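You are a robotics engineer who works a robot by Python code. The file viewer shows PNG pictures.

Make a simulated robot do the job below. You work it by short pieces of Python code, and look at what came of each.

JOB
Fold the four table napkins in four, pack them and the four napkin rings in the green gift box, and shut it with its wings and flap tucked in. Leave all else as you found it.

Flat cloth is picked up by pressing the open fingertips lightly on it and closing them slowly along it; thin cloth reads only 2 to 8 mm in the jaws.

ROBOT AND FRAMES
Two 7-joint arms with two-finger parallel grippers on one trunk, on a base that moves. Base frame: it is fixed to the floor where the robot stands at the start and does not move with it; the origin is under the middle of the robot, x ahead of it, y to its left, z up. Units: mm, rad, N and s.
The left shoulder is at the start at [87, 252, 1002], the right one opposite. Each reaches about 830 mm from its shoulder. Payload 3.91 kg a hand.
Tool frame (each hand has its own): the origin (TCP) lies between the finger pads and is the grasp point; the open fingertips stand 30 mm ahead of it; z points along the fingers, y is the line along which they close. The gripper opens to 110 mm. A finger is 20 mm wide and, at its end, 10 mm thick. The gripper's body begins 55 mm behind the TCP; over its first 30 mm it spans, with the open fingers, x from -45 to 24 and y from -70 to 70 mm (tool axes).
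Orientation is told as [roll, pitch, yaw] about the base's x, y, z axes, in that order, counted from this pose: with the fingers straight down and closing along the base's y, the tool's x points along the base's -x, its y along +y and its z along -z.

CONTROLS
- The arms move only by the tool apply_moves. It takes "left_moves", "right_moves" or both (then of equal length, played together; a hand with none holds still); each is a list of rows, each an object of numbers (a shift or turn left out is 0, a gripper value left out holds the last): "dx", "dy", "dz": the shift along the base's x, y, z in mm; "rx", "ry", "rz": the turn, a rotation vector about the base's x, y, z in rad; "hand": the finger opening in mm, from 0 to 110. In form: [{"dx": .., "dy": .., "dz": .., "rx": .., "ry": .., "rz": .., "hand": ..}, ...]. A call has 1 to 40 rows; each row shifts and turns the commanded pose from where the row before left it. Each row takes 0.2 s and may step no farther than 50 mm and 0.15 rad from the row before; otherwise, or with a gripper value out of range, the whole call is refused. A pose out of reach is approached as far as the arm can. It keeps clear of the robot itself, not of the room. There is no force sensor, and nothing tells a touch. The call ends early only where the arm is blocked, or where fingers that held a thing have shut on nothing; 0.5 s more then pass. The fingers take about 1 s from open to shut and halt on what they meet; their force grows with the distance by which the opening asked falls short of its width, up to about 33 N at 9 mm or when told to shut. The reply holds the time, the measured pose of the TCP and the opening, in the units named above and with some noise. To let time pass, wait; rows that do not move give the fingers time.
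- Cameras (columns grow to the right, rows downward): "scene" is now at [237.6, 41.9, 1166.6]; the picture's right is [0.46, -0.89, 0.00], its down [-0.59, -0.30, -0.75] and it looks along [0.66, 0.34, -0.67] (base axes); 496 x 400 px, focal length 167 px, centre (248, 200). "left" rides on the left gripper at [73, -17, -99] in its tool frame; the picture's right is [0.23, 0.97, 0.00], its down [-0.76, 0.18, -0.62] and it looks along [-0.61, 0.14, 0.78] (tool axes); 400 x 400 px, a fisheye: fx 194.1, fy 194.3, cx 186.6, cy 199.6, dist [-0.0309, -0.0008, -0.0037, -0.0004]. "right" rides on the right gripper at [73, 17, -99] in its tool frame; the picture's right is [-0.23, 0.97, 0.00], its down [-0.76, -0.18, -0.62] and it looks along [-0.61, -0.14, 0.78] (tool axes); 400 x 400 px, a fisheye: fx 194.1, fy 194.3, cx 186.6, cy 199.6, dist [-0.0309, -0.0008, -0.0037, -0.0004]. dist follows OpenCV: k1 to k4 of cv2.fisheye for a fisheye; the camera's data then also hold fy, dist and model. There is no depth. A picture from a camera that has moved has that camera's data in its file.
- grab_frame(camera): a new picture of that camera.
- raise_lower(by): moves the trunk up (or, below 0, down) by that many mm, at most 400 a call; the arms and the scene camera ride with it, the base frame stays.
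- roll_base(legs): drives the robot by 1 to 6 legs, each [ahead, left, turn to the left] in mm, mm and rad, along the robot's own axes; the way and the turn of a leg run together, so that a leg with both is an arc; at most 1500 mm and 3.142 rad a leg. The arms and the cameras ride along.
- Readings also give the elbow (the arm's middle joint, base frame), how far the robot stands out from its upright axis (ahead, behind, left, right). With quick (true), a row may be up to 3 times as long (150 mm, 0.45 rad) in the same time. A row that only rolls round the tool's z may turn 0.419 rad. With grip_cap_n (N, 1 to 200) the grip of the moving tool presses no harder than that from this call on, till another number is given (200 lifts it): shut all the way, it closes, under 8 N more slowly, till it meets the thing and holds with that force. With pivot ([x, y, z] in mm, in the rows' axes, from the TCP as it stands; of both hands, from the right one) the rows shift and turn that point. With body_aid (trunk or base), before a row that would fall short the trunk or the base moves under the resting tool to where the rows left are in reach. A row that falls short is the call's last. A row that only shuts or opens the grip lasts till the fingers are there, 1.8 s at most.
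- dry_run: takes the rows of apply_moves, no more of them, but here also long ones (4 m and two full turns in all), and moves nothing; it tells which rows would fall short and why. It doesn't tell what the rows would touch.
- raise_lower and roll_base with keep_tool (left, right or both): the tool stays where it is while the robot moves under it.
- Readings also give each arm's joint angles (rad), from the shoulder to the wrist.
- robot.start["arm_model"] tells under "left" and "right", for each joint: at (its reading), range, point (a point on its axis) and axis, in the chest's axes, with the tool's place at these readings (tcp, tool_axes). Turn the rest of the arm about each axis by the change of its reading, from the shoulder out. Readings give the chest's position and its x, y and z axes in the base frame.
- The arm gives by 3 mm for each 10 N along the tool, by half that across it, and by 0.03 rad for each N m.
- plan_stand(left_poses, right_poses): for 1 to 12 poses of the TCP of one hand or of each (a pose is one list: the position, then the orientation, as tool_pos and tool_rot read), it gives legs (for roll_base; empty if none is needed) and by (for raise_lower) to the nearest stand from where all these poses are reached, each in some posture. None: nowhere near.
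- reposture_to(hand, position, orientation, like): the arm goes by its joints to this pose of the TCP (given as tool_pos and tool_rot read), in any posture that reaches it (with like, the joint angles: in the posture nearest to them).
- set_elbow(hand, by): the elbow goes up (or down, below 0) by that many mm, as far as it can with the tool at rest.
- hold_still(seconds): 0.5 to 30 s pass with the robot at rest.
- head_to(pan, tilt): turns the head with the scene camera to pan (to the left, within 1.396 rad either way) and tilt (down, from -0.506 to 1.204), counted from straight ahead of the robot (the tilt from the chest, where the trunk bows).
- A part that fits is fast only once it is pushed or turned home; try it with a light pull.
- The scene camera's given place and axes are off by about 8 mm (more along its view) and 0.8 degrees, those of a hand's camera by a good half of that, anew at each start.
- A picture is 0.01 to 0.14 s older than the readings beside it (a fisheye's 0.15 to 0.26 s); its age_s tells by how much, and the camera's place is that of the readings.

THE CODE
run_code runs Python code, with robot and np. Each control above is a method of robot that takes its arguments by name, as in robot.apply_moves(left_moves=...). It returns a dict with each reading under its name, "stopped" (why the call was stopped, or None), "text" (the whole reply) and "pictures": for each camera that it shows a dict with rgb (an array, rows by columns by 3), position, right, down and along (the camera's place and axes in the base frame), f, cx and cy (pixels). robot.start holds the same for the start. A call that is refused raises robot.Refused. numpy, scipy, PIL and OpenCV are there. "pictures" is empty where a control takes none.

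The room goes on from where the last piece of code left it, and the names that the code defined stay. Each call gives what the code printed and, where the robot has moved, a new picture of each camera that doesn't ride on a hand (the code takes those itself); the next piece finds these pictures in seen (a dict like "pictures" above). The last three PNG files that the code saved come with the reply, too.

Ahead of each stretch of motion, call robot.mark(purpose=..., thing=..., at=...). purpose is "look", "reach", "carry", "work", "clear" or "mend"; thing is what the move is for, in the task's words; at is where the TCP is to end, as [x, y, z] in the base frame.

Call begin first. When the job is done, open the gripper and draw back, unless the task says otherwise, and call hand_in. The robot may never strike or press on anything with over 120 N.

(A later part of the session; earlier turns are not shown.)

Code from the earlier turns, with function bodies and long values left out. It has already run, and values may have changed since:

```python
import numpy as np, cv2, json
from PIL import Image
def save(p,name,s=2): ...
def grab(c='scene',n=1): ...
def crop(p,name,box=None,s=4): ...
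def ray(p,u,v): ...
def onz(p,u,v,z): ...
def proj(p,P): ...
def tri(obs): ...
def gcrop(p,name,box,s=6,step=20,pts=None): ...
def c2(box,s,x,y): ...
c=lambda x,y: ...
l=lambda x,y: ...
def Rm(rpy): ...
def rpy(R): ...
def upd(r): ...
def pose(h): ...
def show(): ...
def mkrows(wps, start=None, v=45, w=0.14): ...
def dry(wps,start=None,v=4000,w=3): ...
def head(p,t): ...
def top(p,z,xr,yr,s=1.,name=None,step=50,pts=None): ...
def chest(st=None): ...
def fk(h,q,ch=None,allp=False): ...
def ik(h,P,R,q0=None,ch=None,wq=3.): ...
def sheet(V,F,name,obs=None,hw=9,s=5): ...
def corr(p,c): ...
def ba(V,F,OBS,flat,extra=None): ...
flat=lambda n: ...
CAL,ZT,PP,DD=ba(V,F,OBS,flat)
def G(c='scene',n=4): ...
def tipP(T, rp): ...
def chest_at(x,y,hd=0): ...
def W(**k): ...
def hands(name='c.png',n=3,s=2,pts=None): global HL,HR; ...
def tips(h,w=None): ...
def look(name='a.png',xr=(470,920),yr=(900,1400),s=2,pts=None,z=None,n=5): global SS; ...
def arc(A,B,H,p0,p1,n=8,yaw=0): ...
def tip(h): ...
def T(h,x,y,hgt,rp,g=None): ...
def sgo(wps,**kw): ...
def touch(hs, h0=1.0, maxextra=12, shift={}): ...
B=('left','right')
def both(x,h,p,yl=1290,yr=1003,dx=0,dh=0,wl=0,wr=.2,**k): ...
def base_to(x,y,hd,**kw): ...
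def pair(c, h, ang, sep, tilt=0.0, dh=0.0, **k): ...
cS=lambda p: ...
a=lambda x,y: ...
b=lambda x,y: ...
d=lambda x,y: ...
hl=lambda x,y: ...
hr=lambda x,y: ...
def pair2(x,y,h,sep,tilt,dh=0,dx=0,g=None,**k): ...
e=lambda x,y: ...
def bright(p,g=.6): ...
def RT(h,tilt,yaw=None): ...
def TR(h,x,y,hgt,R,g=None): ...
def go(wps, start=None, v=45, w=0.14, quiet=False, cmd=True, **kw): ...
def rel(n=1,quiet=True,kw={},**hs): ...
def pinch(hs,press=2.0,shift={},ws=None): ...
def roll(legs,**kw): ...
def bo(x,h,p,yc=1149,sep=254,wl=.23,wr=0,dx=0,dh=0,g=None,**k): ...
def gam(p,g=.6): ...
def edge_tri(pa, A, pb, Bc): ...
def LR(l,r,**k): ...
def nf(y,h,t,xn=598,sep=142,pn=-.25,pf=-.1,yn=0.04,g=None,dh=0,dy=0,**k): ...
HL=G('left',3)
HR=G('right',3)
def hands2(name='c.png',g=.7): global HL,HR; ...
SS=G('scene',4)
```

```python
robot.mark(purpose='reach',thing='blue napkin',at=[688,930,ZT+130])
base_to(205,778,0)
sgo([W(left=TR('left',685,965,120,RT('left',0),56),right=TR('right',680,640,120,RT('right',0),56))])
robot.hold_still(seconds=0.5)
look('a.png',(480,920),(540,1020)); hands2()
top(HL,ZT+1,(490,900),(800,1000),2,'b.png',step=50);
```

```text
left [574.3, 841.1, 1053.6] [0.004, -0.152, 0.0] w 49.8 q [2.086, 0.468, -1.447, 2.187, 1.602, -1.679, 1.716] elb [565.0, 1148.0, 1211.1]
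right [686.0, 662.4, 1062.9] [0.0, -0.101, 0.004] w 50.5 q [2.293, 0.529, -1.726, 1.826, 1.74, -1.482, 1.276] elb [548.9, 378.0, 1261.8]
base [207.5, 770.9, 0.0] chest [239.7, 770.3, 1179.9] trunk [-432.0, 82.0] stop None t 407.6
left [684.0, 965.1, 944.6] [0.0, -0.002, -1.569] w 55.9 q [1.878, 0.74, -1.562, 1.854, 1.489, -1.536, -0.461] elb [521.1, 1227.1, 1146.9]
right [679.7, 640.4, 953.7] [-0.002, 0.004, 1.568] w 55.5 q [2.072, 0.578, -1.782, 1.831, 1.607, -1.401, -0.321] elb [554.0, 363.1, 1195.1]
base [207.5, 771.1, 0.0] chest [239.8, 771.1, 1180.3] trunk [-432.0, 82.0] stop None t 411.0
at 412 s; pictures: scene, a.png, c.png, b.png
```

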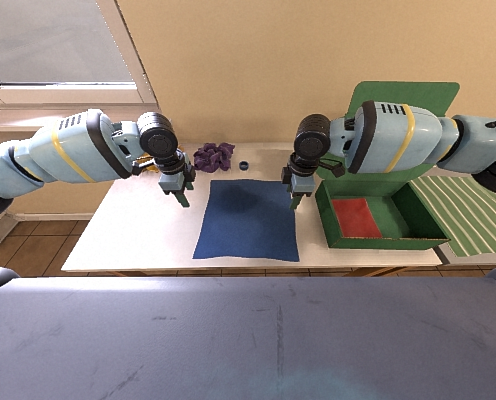

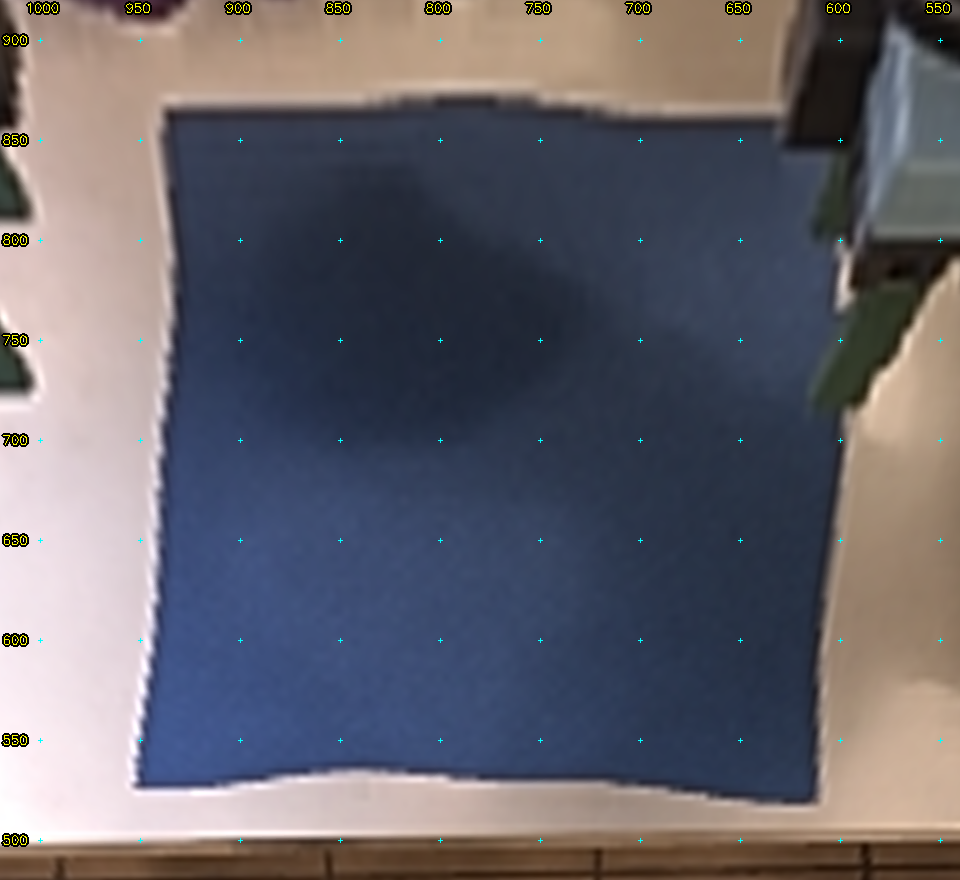

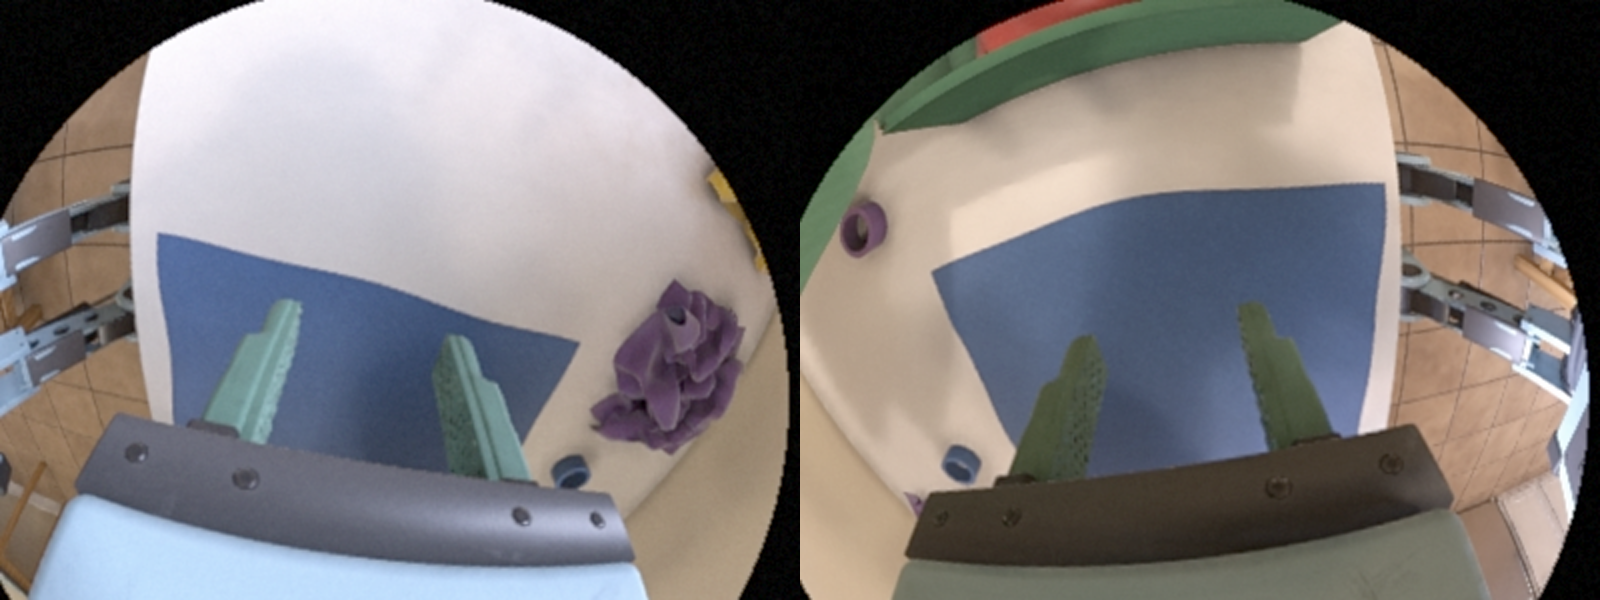

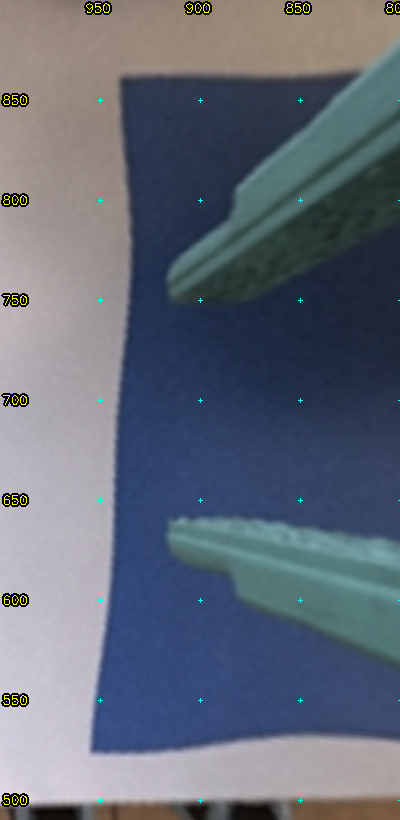

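```python
robot.mark(purpose='reach',thing='blue napkin, middles of the side edges',at=[690,926,ZT+32])
sgo([W(left=TR('left',690,926,16,RT('left',0),56),right=TR('right',685.5,613,16,RT('right',0),56))],quiet=True)
touch(B); pinch(B,3)
rel(2,left=(0,0,25),right=(0,0,25)); show()
robot.hold_still(seconds=0.5); hands2()
```

```text
lag {'left': np.float64(2.8), 'right': np.float64(2.3)} tip h {'left': np.float64(1.3), 'right': np.float64(9.8)} extra 0
w {'left': 3.4, 'right': 2.3} None
left [689.4, 925.7, 848.2] [-0.002, 0.002, -1.571] w 1.9 q [1.726, 0.597, -1.646, 1.717, 1.337, -1.395, -0.428] elb [538.9, 1186.9, 1100.1]
right [685.1, 613.6, 857.4] [-0.003, 0.0, 1.571] w 2.3 q [1.906, 0.607, -1.862, 1.766, 1.443, -1.258, -0.379] elb [548.0, 354.1, 1145.0]
base [207.5, 771.1, 0.0] chest [239.7, 771.2, 1180.8] trunk [-432.0, 82.0] stop None t 432.9
at 433 s; pictures: scene, c.png
```

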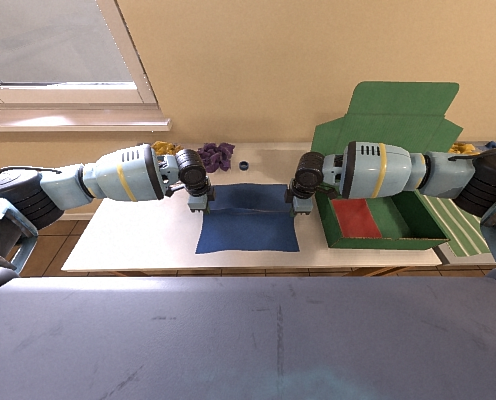

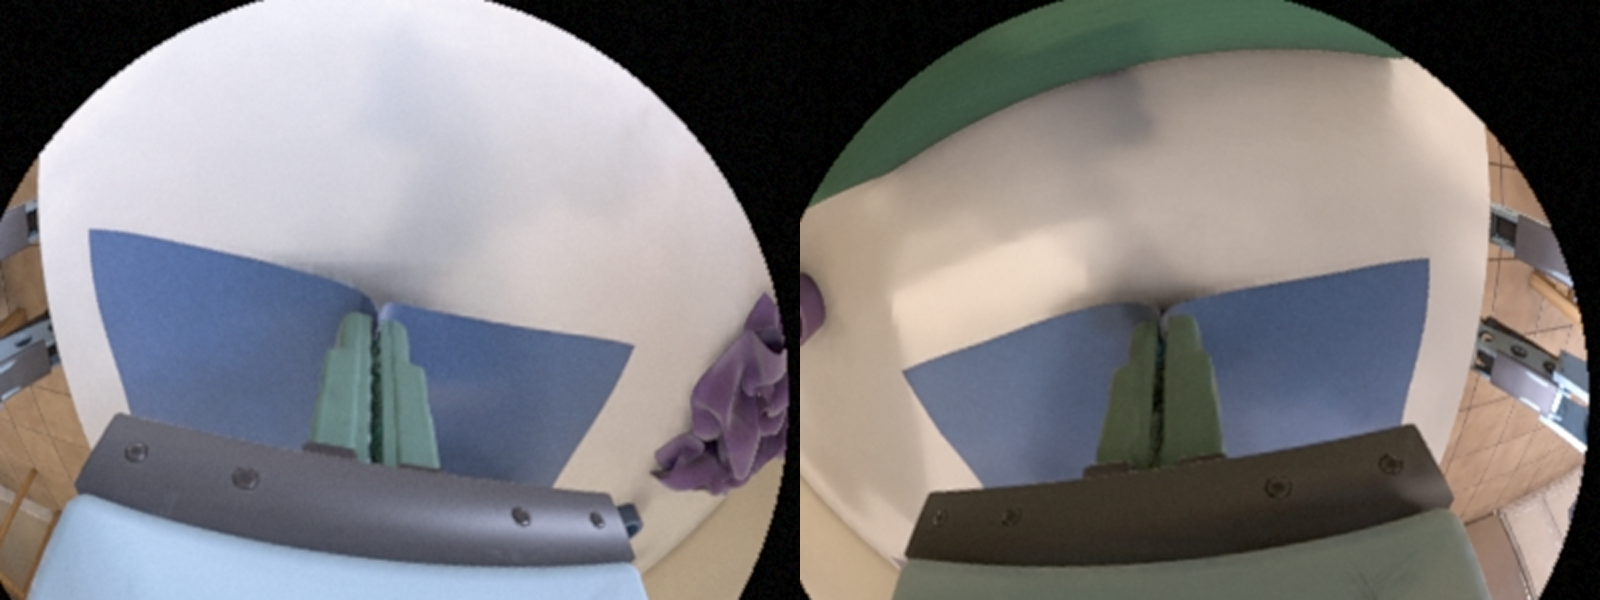

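```python
robot.mark(purpose='work',thing='blue napkin, first fold',at=[745,1016,ZT+50])
S=313
wp=[pair2(665,785,95,S,0,dx=2,v=35),pair2(560,825,160,S,0.1,dx=2),pair2(468,855,165,S,0.35,dx=2),pair2(462,860,110,S,0.35,dx=2,v=25)]
sgo(wp,quiet=True)
wp=[pair2(560,860,95,S,0.45,dx=2,v=30),pair2(670,860,55,S,0.5,dx=2,v=30),pair2(725,860,22,S,0.5,dx=2,v=25)]
sgo(wp)
robot.hold_still(seconds=0.5); look('a.png',(480,920),(620,1100)); hands2()
```

```text
left [740.7, 1016.3, 842.5] [-0.503, 0.002, -1.574] w 1.9 q [1.73, 0.431, -1.642, 0.937, 1.733, -1.74, -1.066] elb [561.0, 1136.8, 1094.0]
right [737.0, 703.7, 852.3] [0.501, 0.004, 1.571] w 2.3 q [1.78, 0.054, -1.758, 0.752, 1.901, -1.682, -0.88] elb [586.0, 532.0, 1101.9]
base [207.5, 771.1, 0.0] chest [240.2, 771.0, 1180.1] trunk [-432.0, 82.0] stop None t 439.7
at 440 s; pictures: scene, a.png, c.png
```

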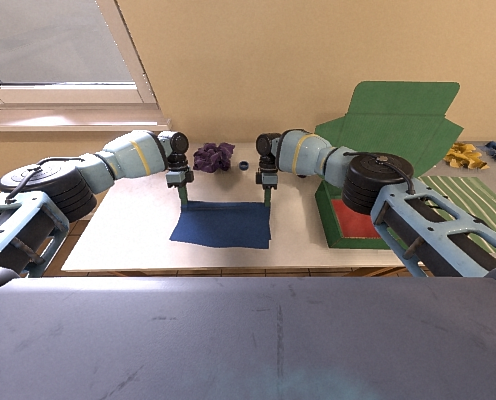

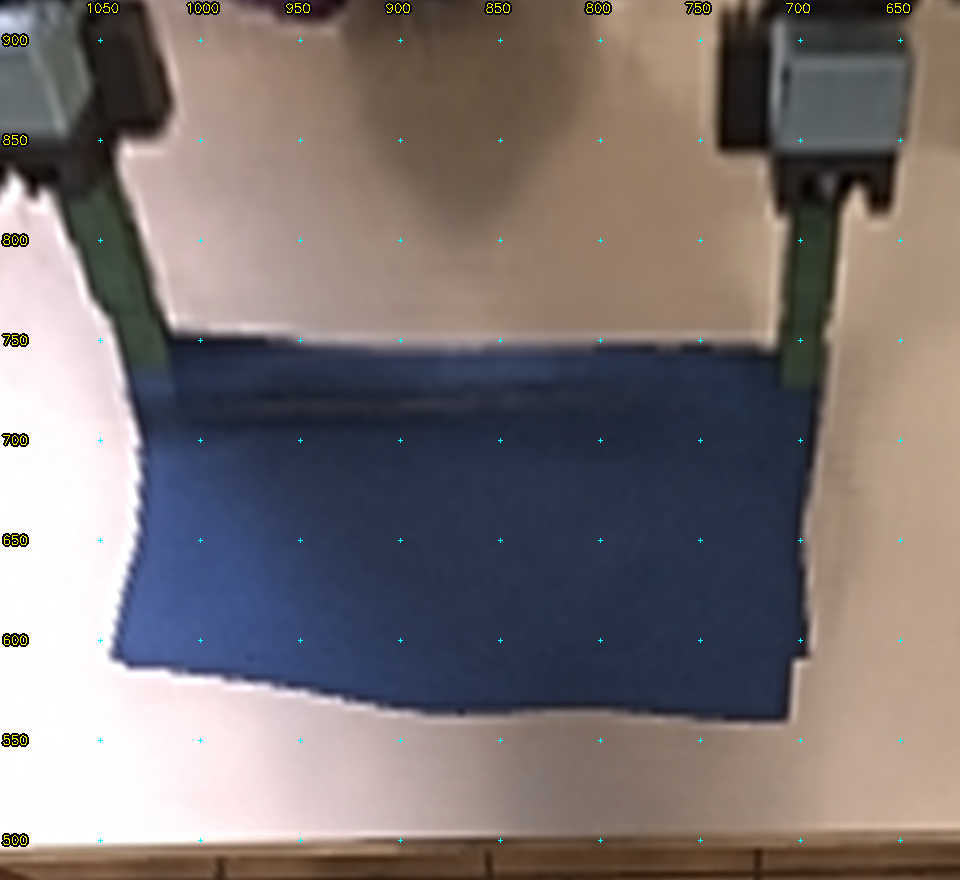

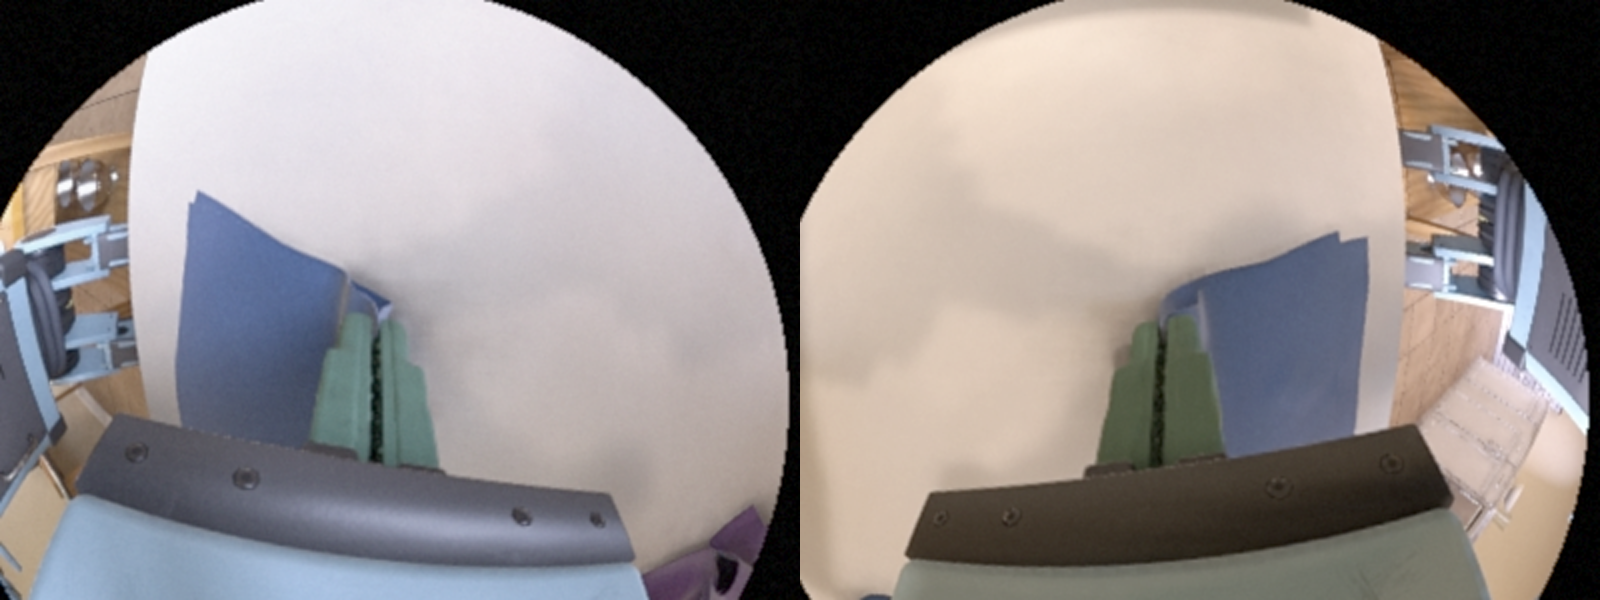

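```python
gcrop(gam(HL,.8),'b.png',(80,80,220,220),7,step=10); gcrop(gam(HR,.8),'c.png',(160,95,300,235),7,step=10); gcrop(gam(SS,.6),'s0.png',(160,180,290,260),8,step=10)
```

```text
at 440 s; pictures: b.png, c.png, s0.png
```

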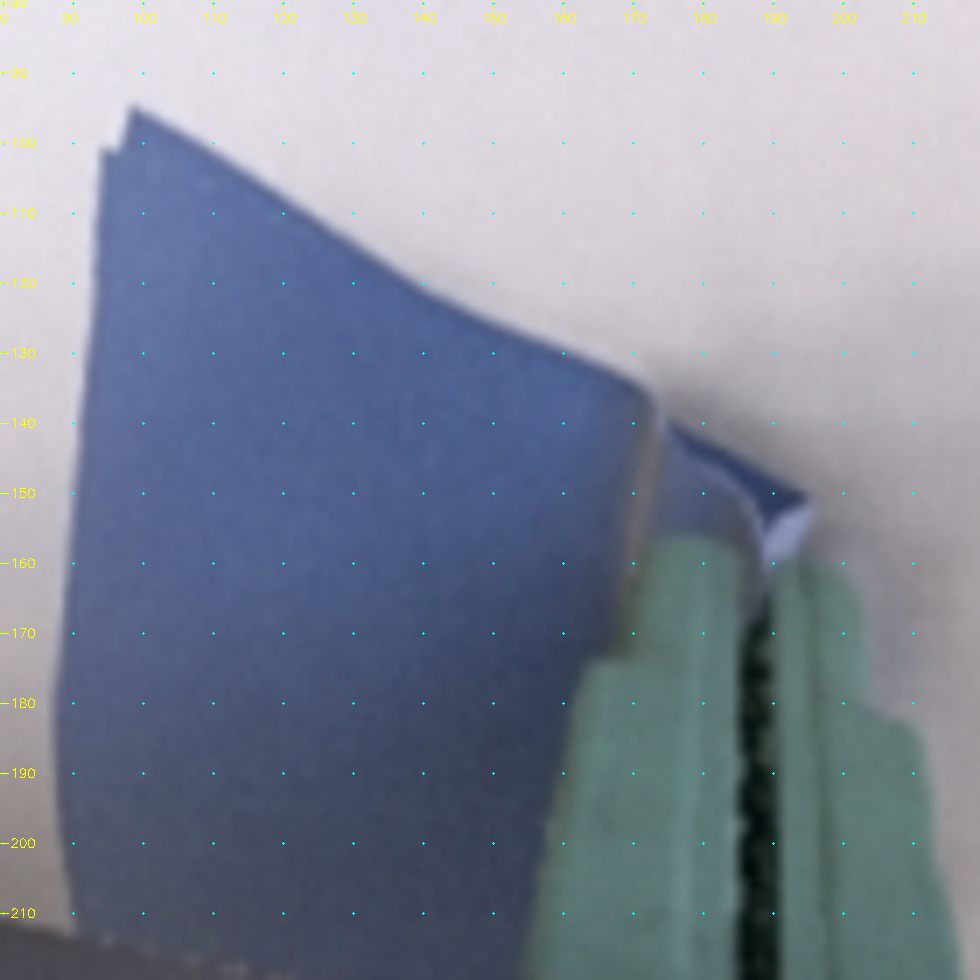

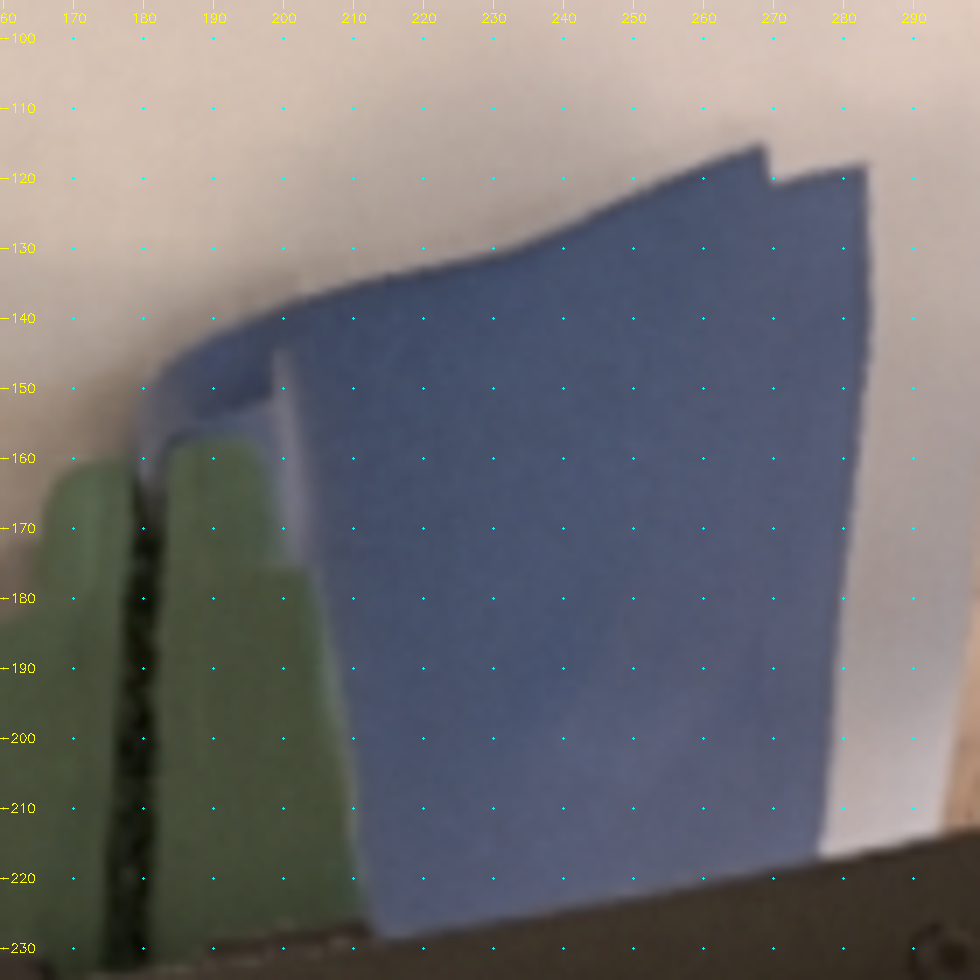

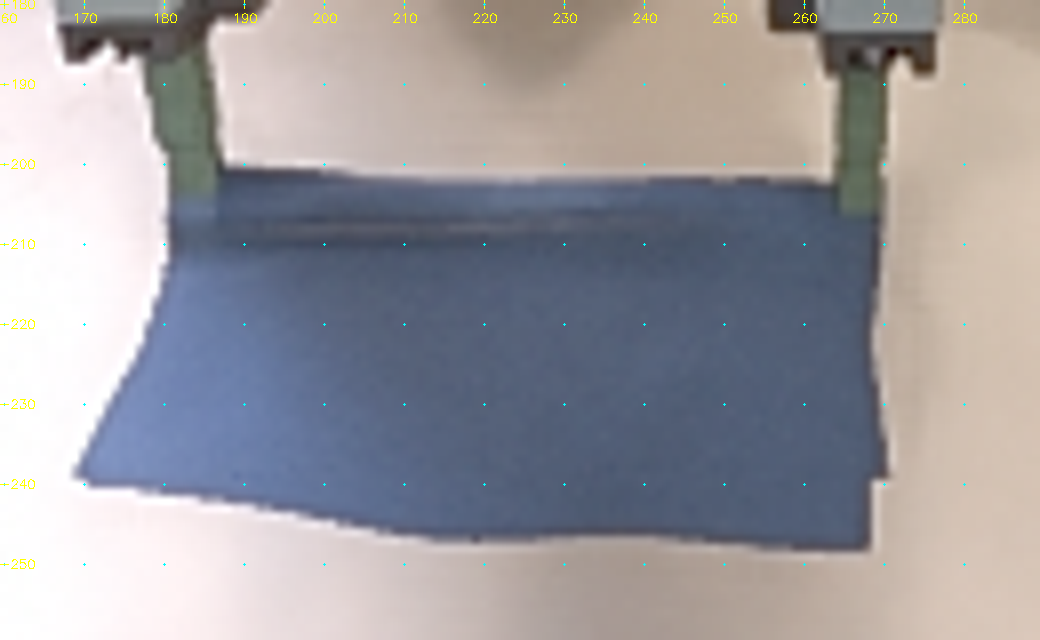

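```python
robot.mark(purpose='mend',thing='blue napkin, right end of the crease',at=[737,703,ZT+30])
Rr=RT('right',0)
def gather(h,x,y,R,w0,side,press=2.5,wend=13):
    # close from w0 with one finger standing still at x (side=+1: the far finger stands still)
    o=[]
    for w in list(np.linspace(w0,wend,max(2,int((w0-wend)/4.5)+1))[1:])+[0]:
        o.append(W(**{h:TR(h,x-side*max(w,2)/2,y,1-press,R,w)}))
    return o
wp=[W(right=TR('right',738,703.5,10,Rr),left=TR('left',732,1016.5,18,RT('left',.5))),
    W(right=TR('right',719,703.5,11,Rr,42),n=4,ramp=True),W(right=TR('right',719,703.5,11,Rr,42),n=1),
    W(right=TR('right',719,703.5,-1.5,Rr,42),n=3)]+gather('right',740,703.5,Rr,42,1)+[W(right=TR('right',739,703.5,-1.5,Rr,0),n=2),W(right=TR('right',741,703.5,10,Rr,0),n=2)]
sgo(wp)
robot.hold_still(seconds=0.5); look('a.png',(480,920),(620,1100)); hands2()
```

```text
left [745.8, 1016.3, 838.9] [-0.503, 0.002, -1.573] w 1.9 q [1.724, 0.408, -1.644, 0.888, 1.73, -1.74, -1.091] elb [562.9, 1129.2, 1092.1]
right [741.0, 702.8, 844.3] [-0.002, -0.004, 1.571] w 2.7 q [1.892, 0.281, -1.878, 1.374, 1.557, -1.229, -0.459] elb [586.2, 455.9, 1137.1]
base [207.5, 771.1, 0.0] chest [240.2, 771.1, 1180.3] trunk [-432.0, 82.0] stop None t 445.5
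at 446 s; pictures: scene, a.png, c.png
```

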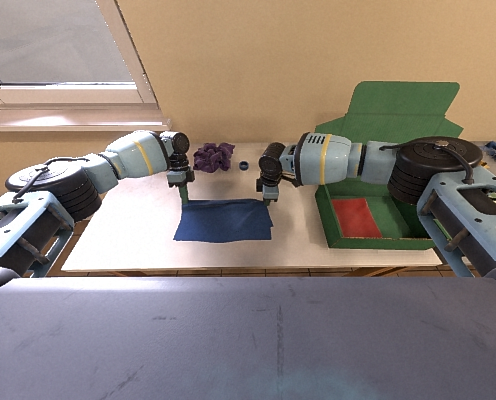

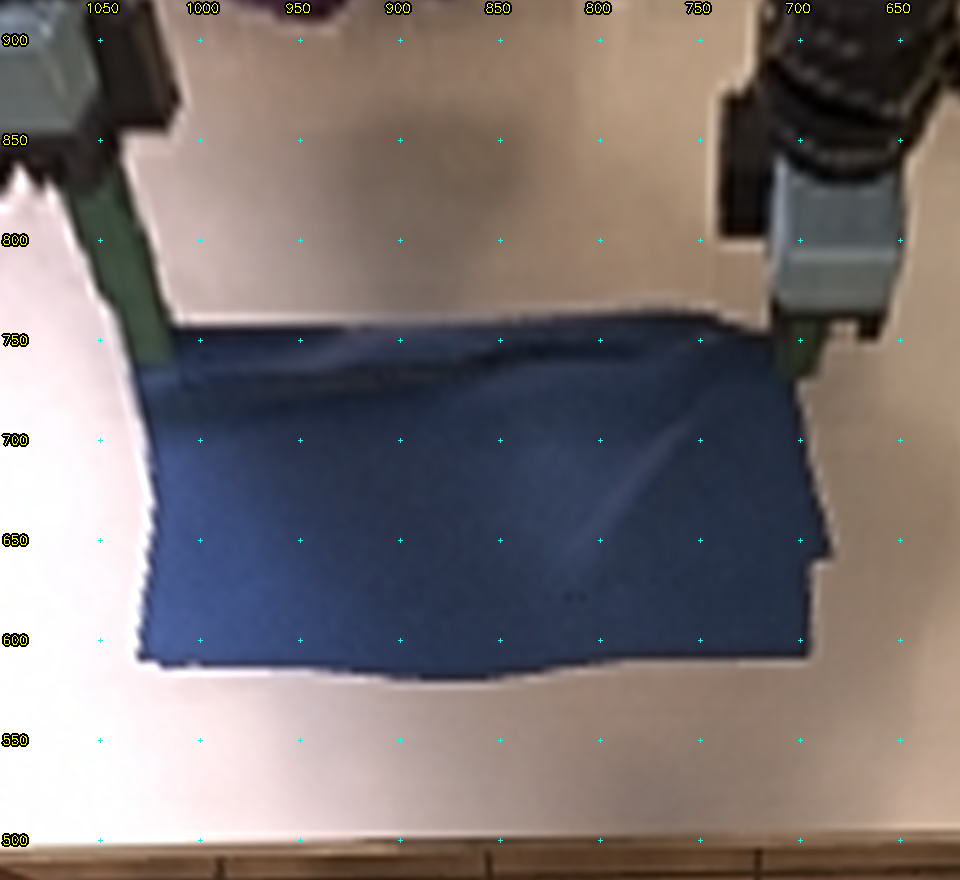

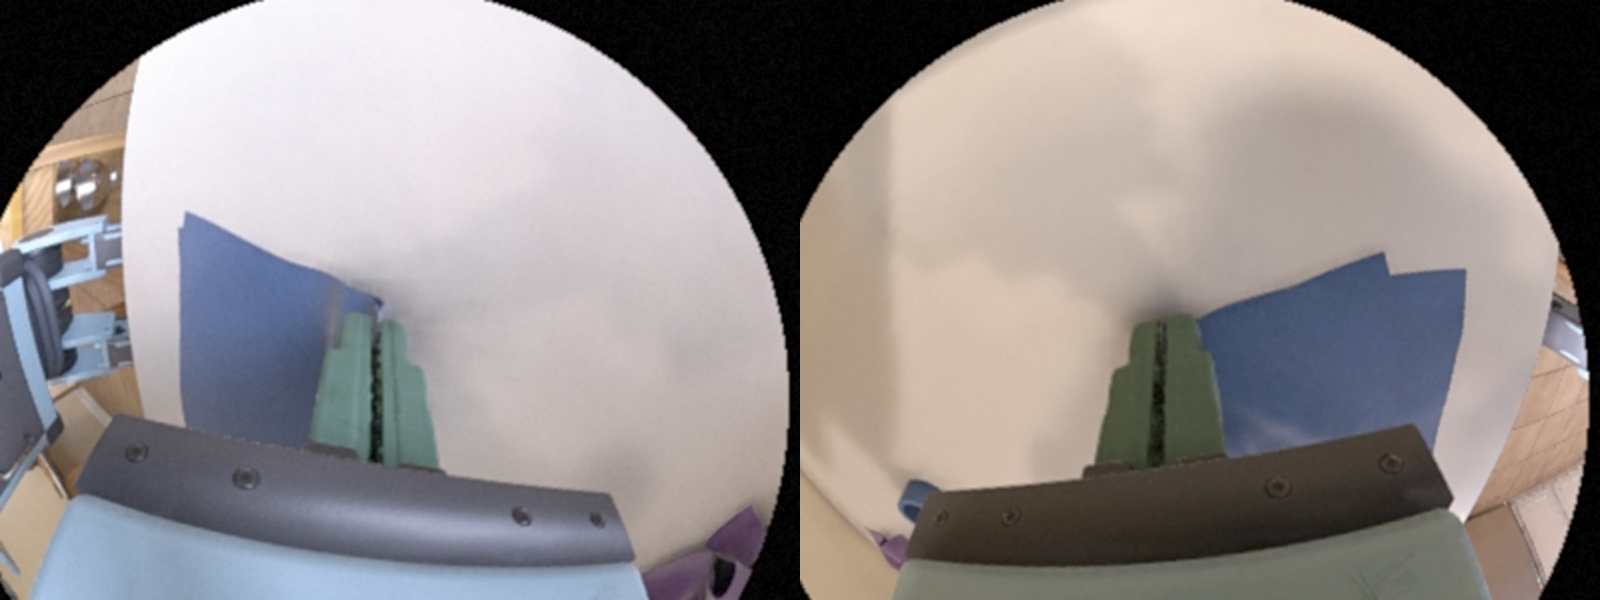

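```python
robot.mark(purpose='mend',thing='blue napkin, top layer',at=[628,712,ZT+70])
wp=[W(right=TR('right',745,703.5,14,RT('right',.25)),left=TR('left',735,1016.5,18,RT('left',.5))),
    W(right=TR('right',745,703.5,14,RT('right',.25),30),left=TR('left',735,1016.5,18,RT('left',.5),30),n=3),
    W(right=TR('right',762,703.5,60,RT('right',.2),40),left=TR('left',765,1016.5,65,RT('left',.4),40),v=30),
    W(right=TR('right',632,712,50,Rr,56),left=TR('left',680,1020,110,RT('left',0.1,-1.0),66))]
sgo(wp)
robot.hold_still(seconds=0.5); look('a.png',(480,920),(620,1100)); hands2()
top(gam(HR,.8),ZT+2,(560,780),(660,900),4,'b.png',step=20);
```

```text
left [681.7, 1020.6, 934.2] [-0.084, 0.047, -1.003] w 66.1 q [1.899, 0.846, -1.611, 1.799, 1.58, -1.539, -0.054] elb [497.9, 1254.0, 1150.8]
right [631.6, 711.3, 884.3] [0.0, -0.002, 1.571] w 55.5 q [2.014, 0.382, -1.911, 1.866, 1.508, -1.248, -0.077] elb [579.9, 423.0, 1173.0]
base [207.5, 771.1, 0.0] chest [240.0, 770.9, 1179.2] trunk [-432.0, 82.0] stop None t 449.0
at 449 s; pictures: scene, a.png, c.png, b.png
```

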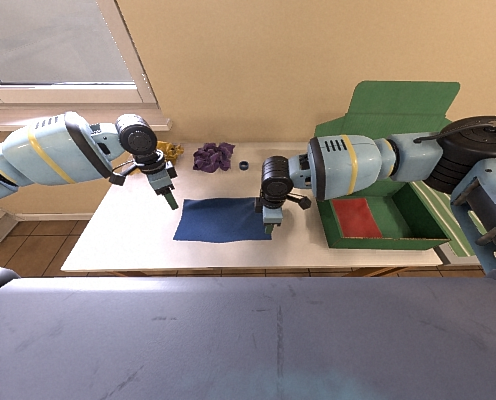

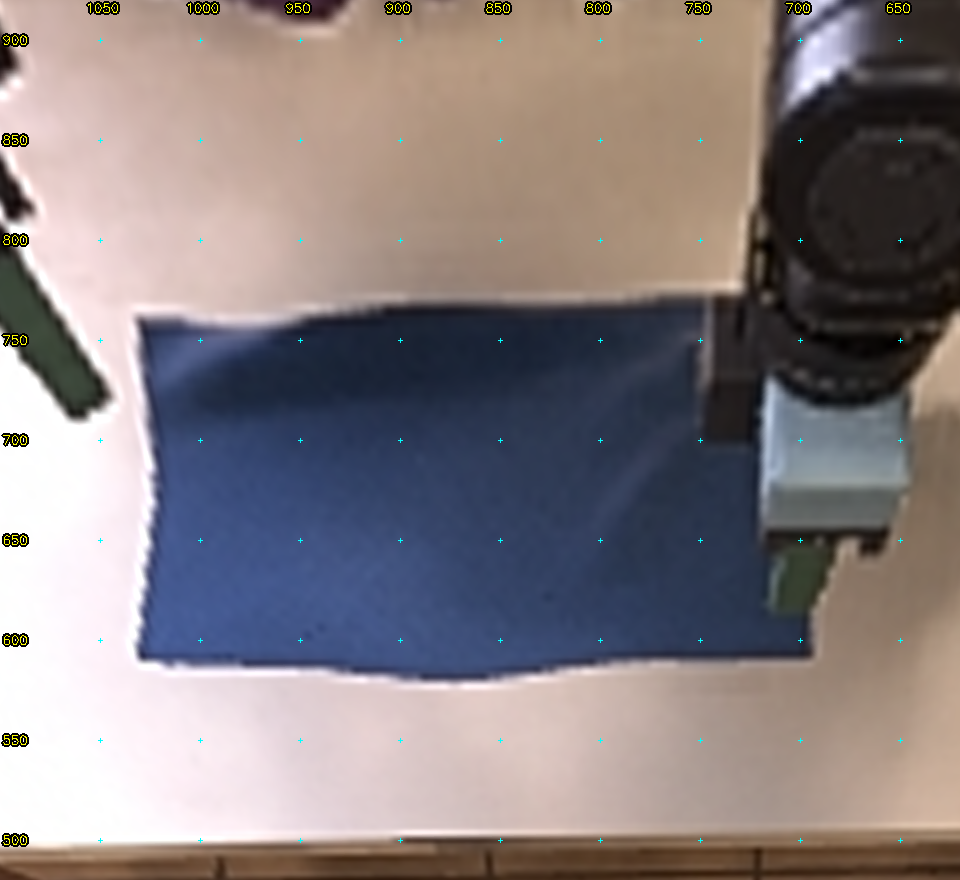

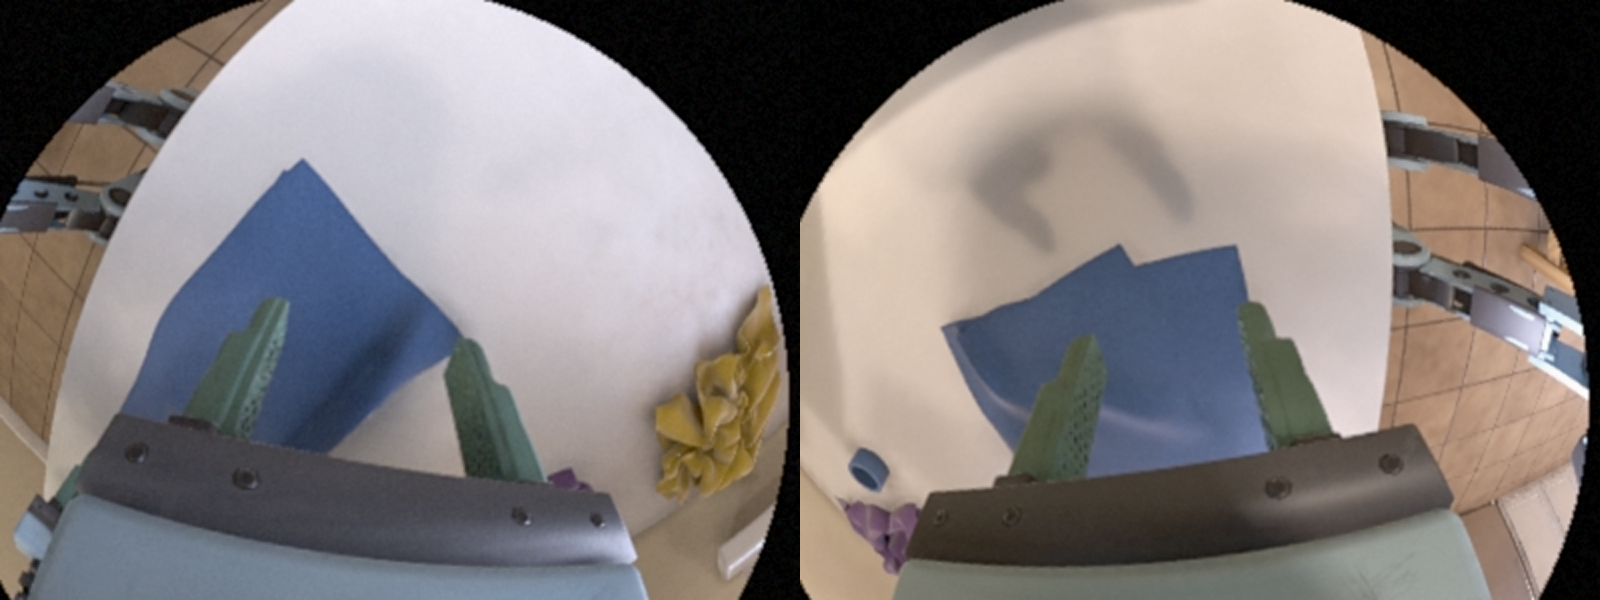

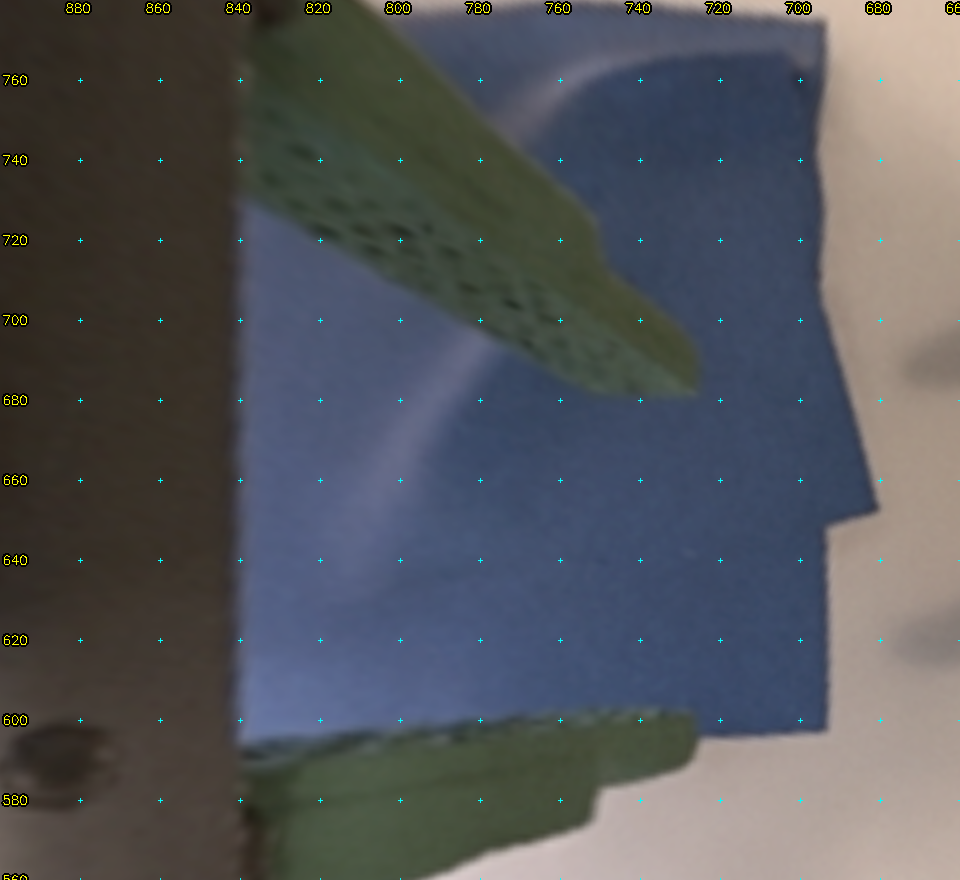

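```python
xs=603
wp=[W(right=TR('right',xs+28.5,710,12,Rr,57)),W(right=TR('right',xs+28.5,710,-1,Rr,57),n=3)]
for w in np.linspace(57,17,10)[1:]: wp.append(W(right=TR('right',xs+w/2,710,-1,Rr,w)))
wp+=[W(right=TR('right',xs+8.5,710,-1,Rr,17)),W(right=TR('right',xs+8.5,710,25,Rr,17),n=2),
     W(right=TR('right',660,740,100,RT('right',-.05,0.9),66),left=TR('left',600,960,90,RT('left',-.15,-.3),66))]
sgo(wp)
robot.hold_still(seconds=0.5); look('a.png',(480,920),(620,1100)); hands2()
top(gam(HL,.8),ZT+2,(560,780),(680,1040),3,'b.png',step=20);
```

```text
left [594.1, 959.6, 913.7] [0.045, -0.148, -0.302] w 66.1 q [1.817, 0.864, -1.648, 2.283, 1.211, -1.468, 1.14] elb [490.9, 1258.0, 1132.0]
right [658.7, 739.8, 934.0] [-0.038, -0.03, 0.895] w 65.7 q [2.061, 0.312, -1.815, 1.777, 1.557, -1.337, 0.571] elb [585.0, 445.9, 1193.1]
base [207.5, 771.1, 0.0] chest [240.0, 770.9, 1180.0] trunk [-432.0, 82.0] stop None t 454.4
at 455 s; pictures: scene, a.png, c.png, b.png
```

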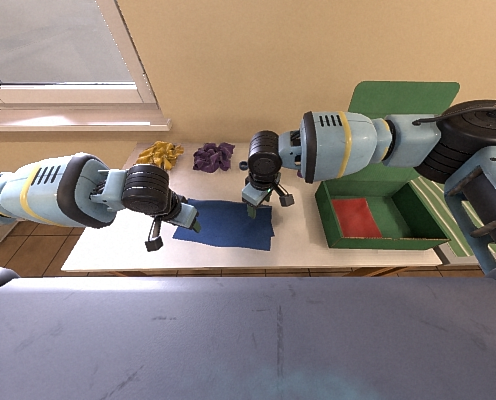

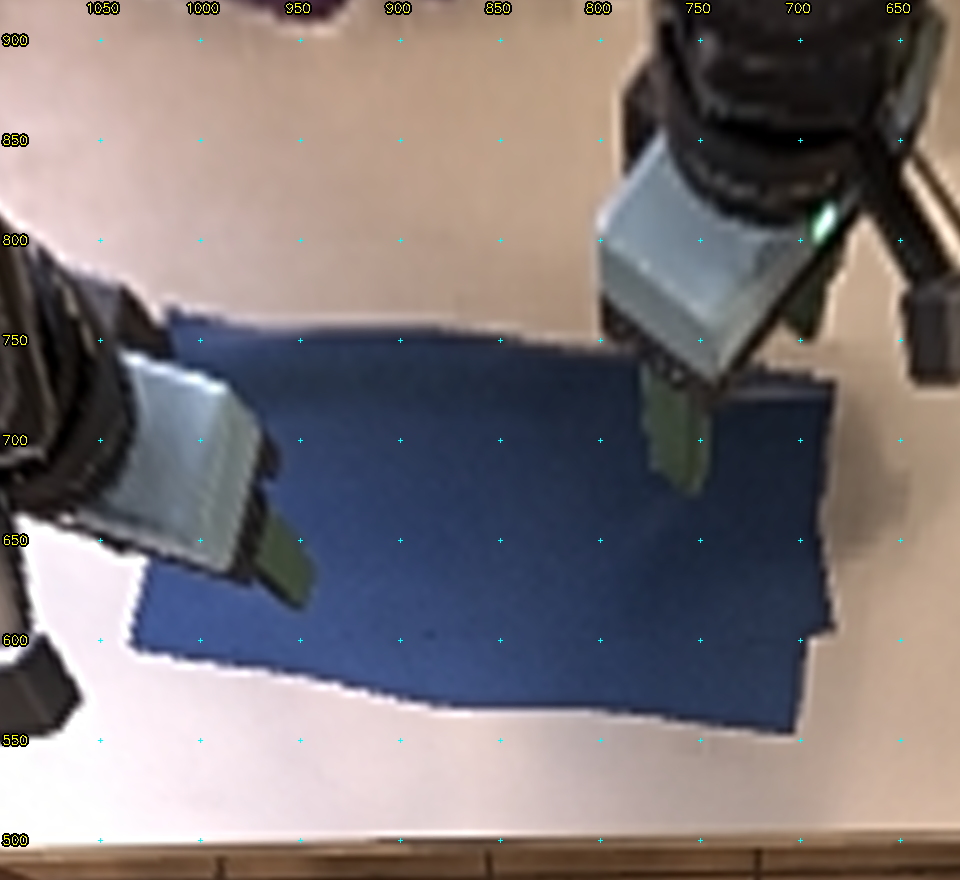

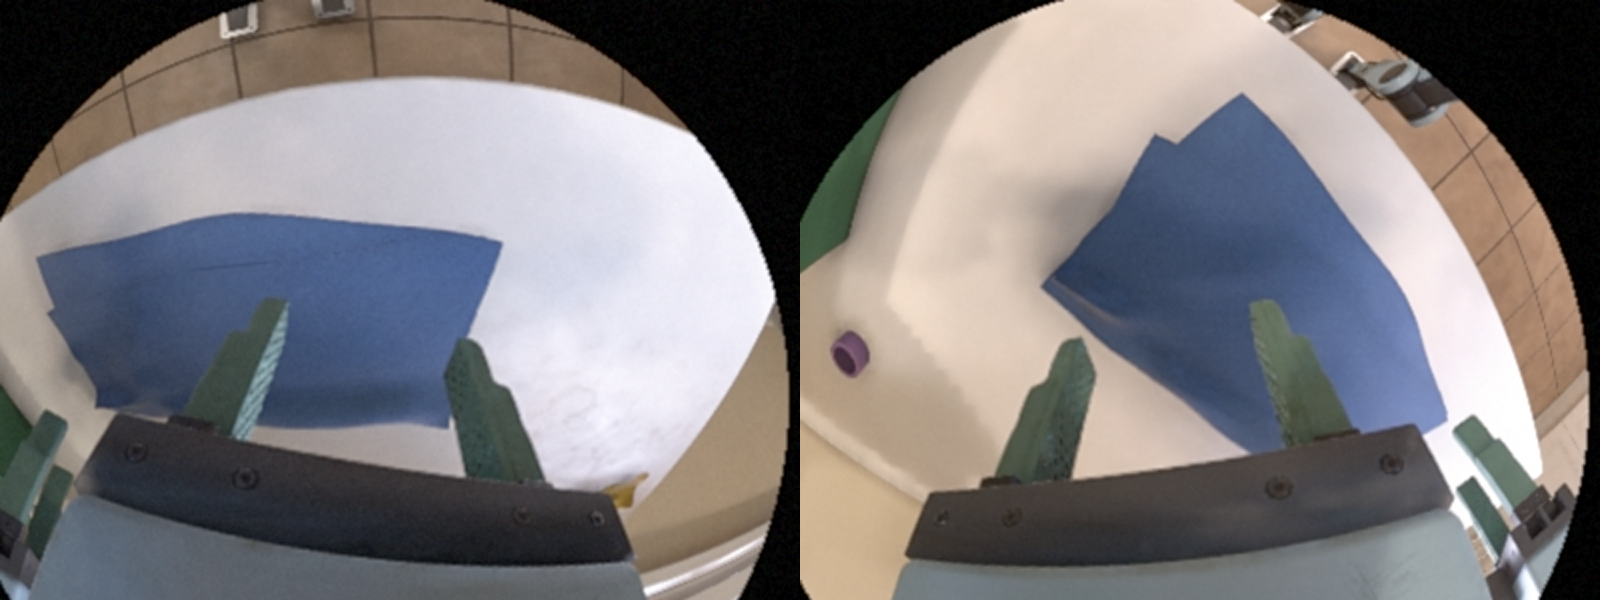

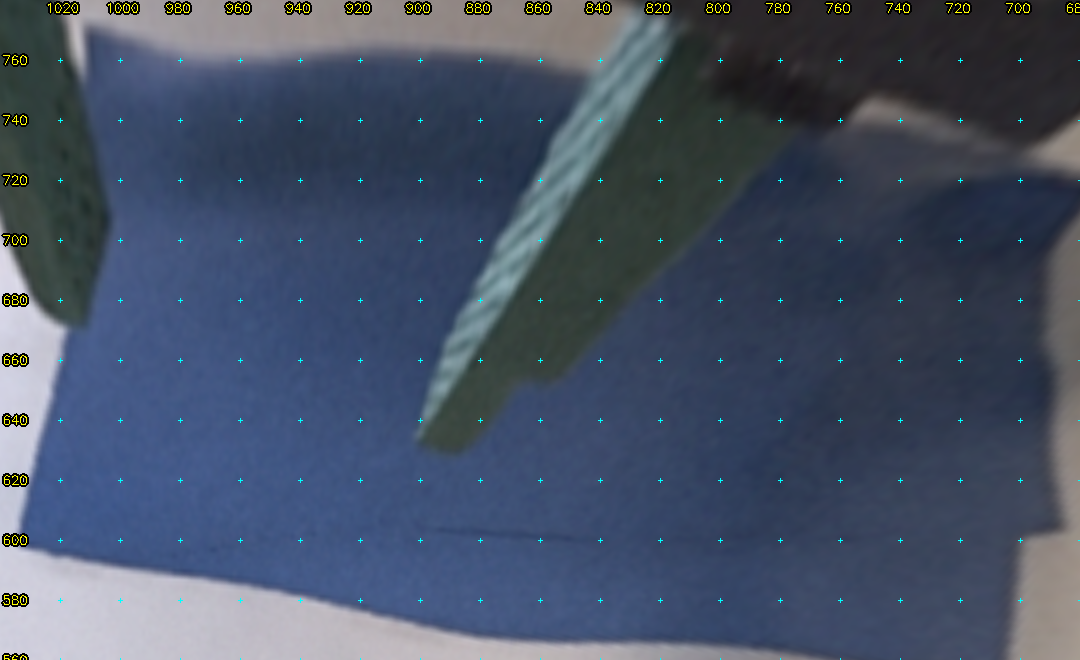

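```python
robot.mark(purpose='mend',thing='blue napkin, top corner',at=[638,688,ZT+60])
sgo([W(right=TR('right',638,688,30,Rr,48))],quiet=True)
robot.hold_still(seconds=0.5); HR=G('right',3)
top(gam(HR,.8),ZT+2,(540,760),(640,800),4,'b.png',step=20); hands2()
```

```text
at 457 s; pictures: scene, b.png, c.png
```

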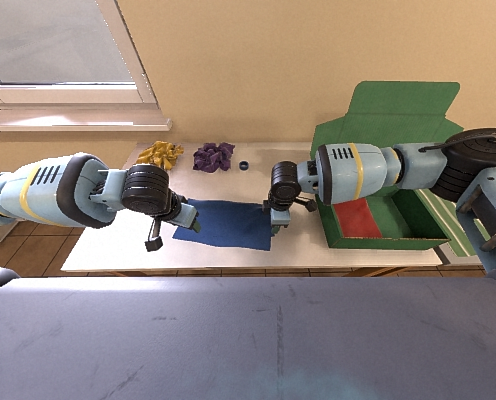

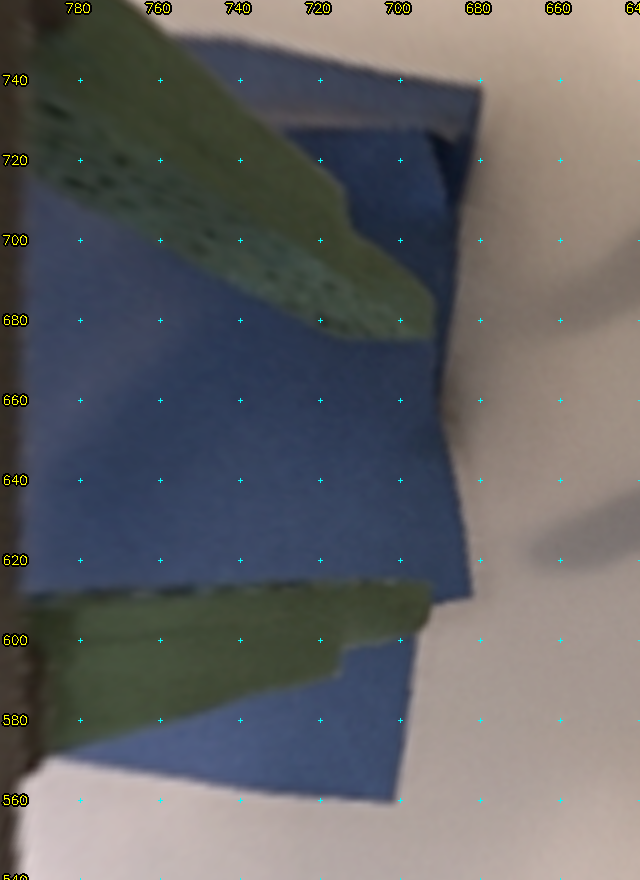

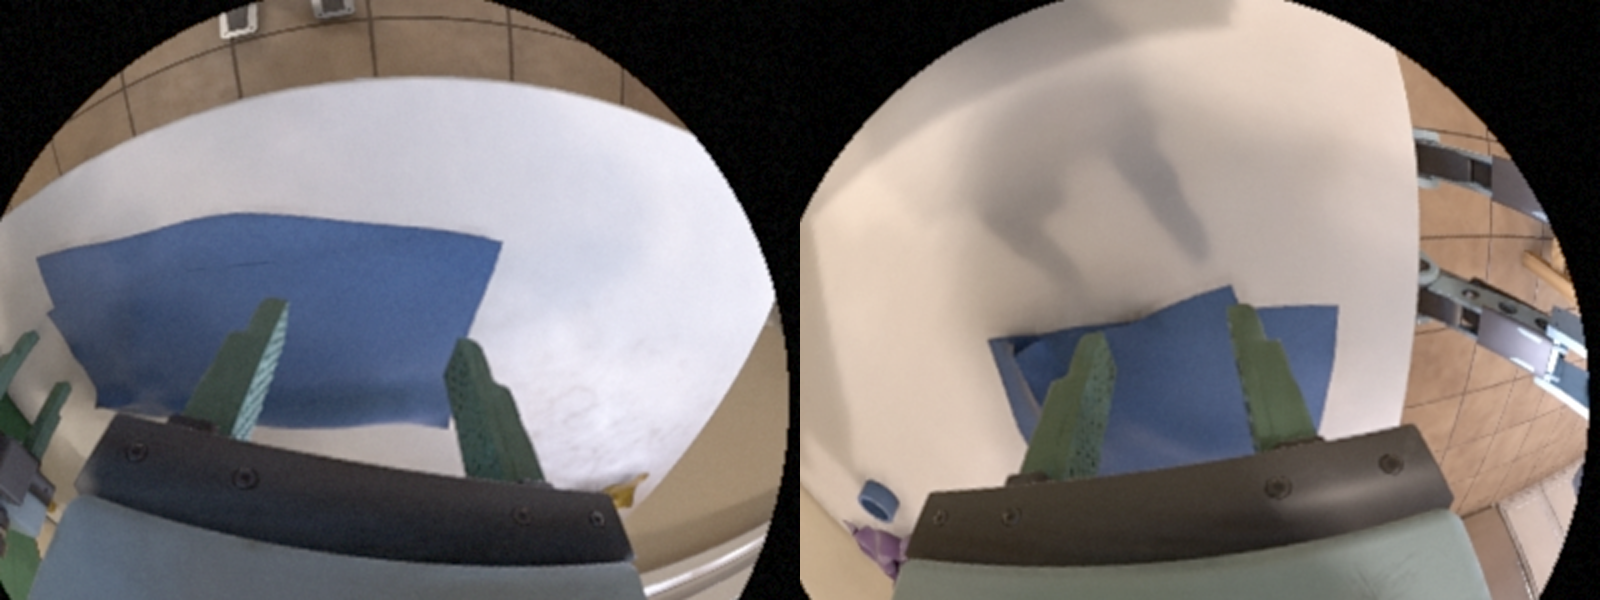

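```python
wp=[W(right=TR('right',644,687.5,10,Rr,48)),W(right=TR('right',644,687.5,-2,Rr,48),n=3)]+gather('right',668,687.5,Rr,48,1,press=3)+[W(right=TR('right',667,687.5,-2,Rr,0),n=2),W(right=TR('right',664,690,35,Rr,0),n=2)]
sgo(wp)
robot.hold_still(seconds=0.5); look('a.png',(480,920),(620,1100)); hands2()
```

```text
left [594.4, 959.9, 913.8] [0.044, -0.147, -0.304] w 66.1 q [1.815, 0.866, -1.648, 2.279, 1.211, -1.466, 1.136] elb [491.2, 1258.0, 1133.0]
right [664.2, 689.2, 869.0] [-0.004, 0.0, 1.571] w 1.9 q [1.979, 0.415, -1.922, 1.768, 1.499, -1.227, -0.201] elb [575.9, 412.0, 1164.0]
base [207.5, 771.1, 0.0] chest [240.0, 771.2, 1180.5] trunk [-432.0, 82.0] stop None t 460.6
at 461 s; pictures: scene, a.png, c.png
```

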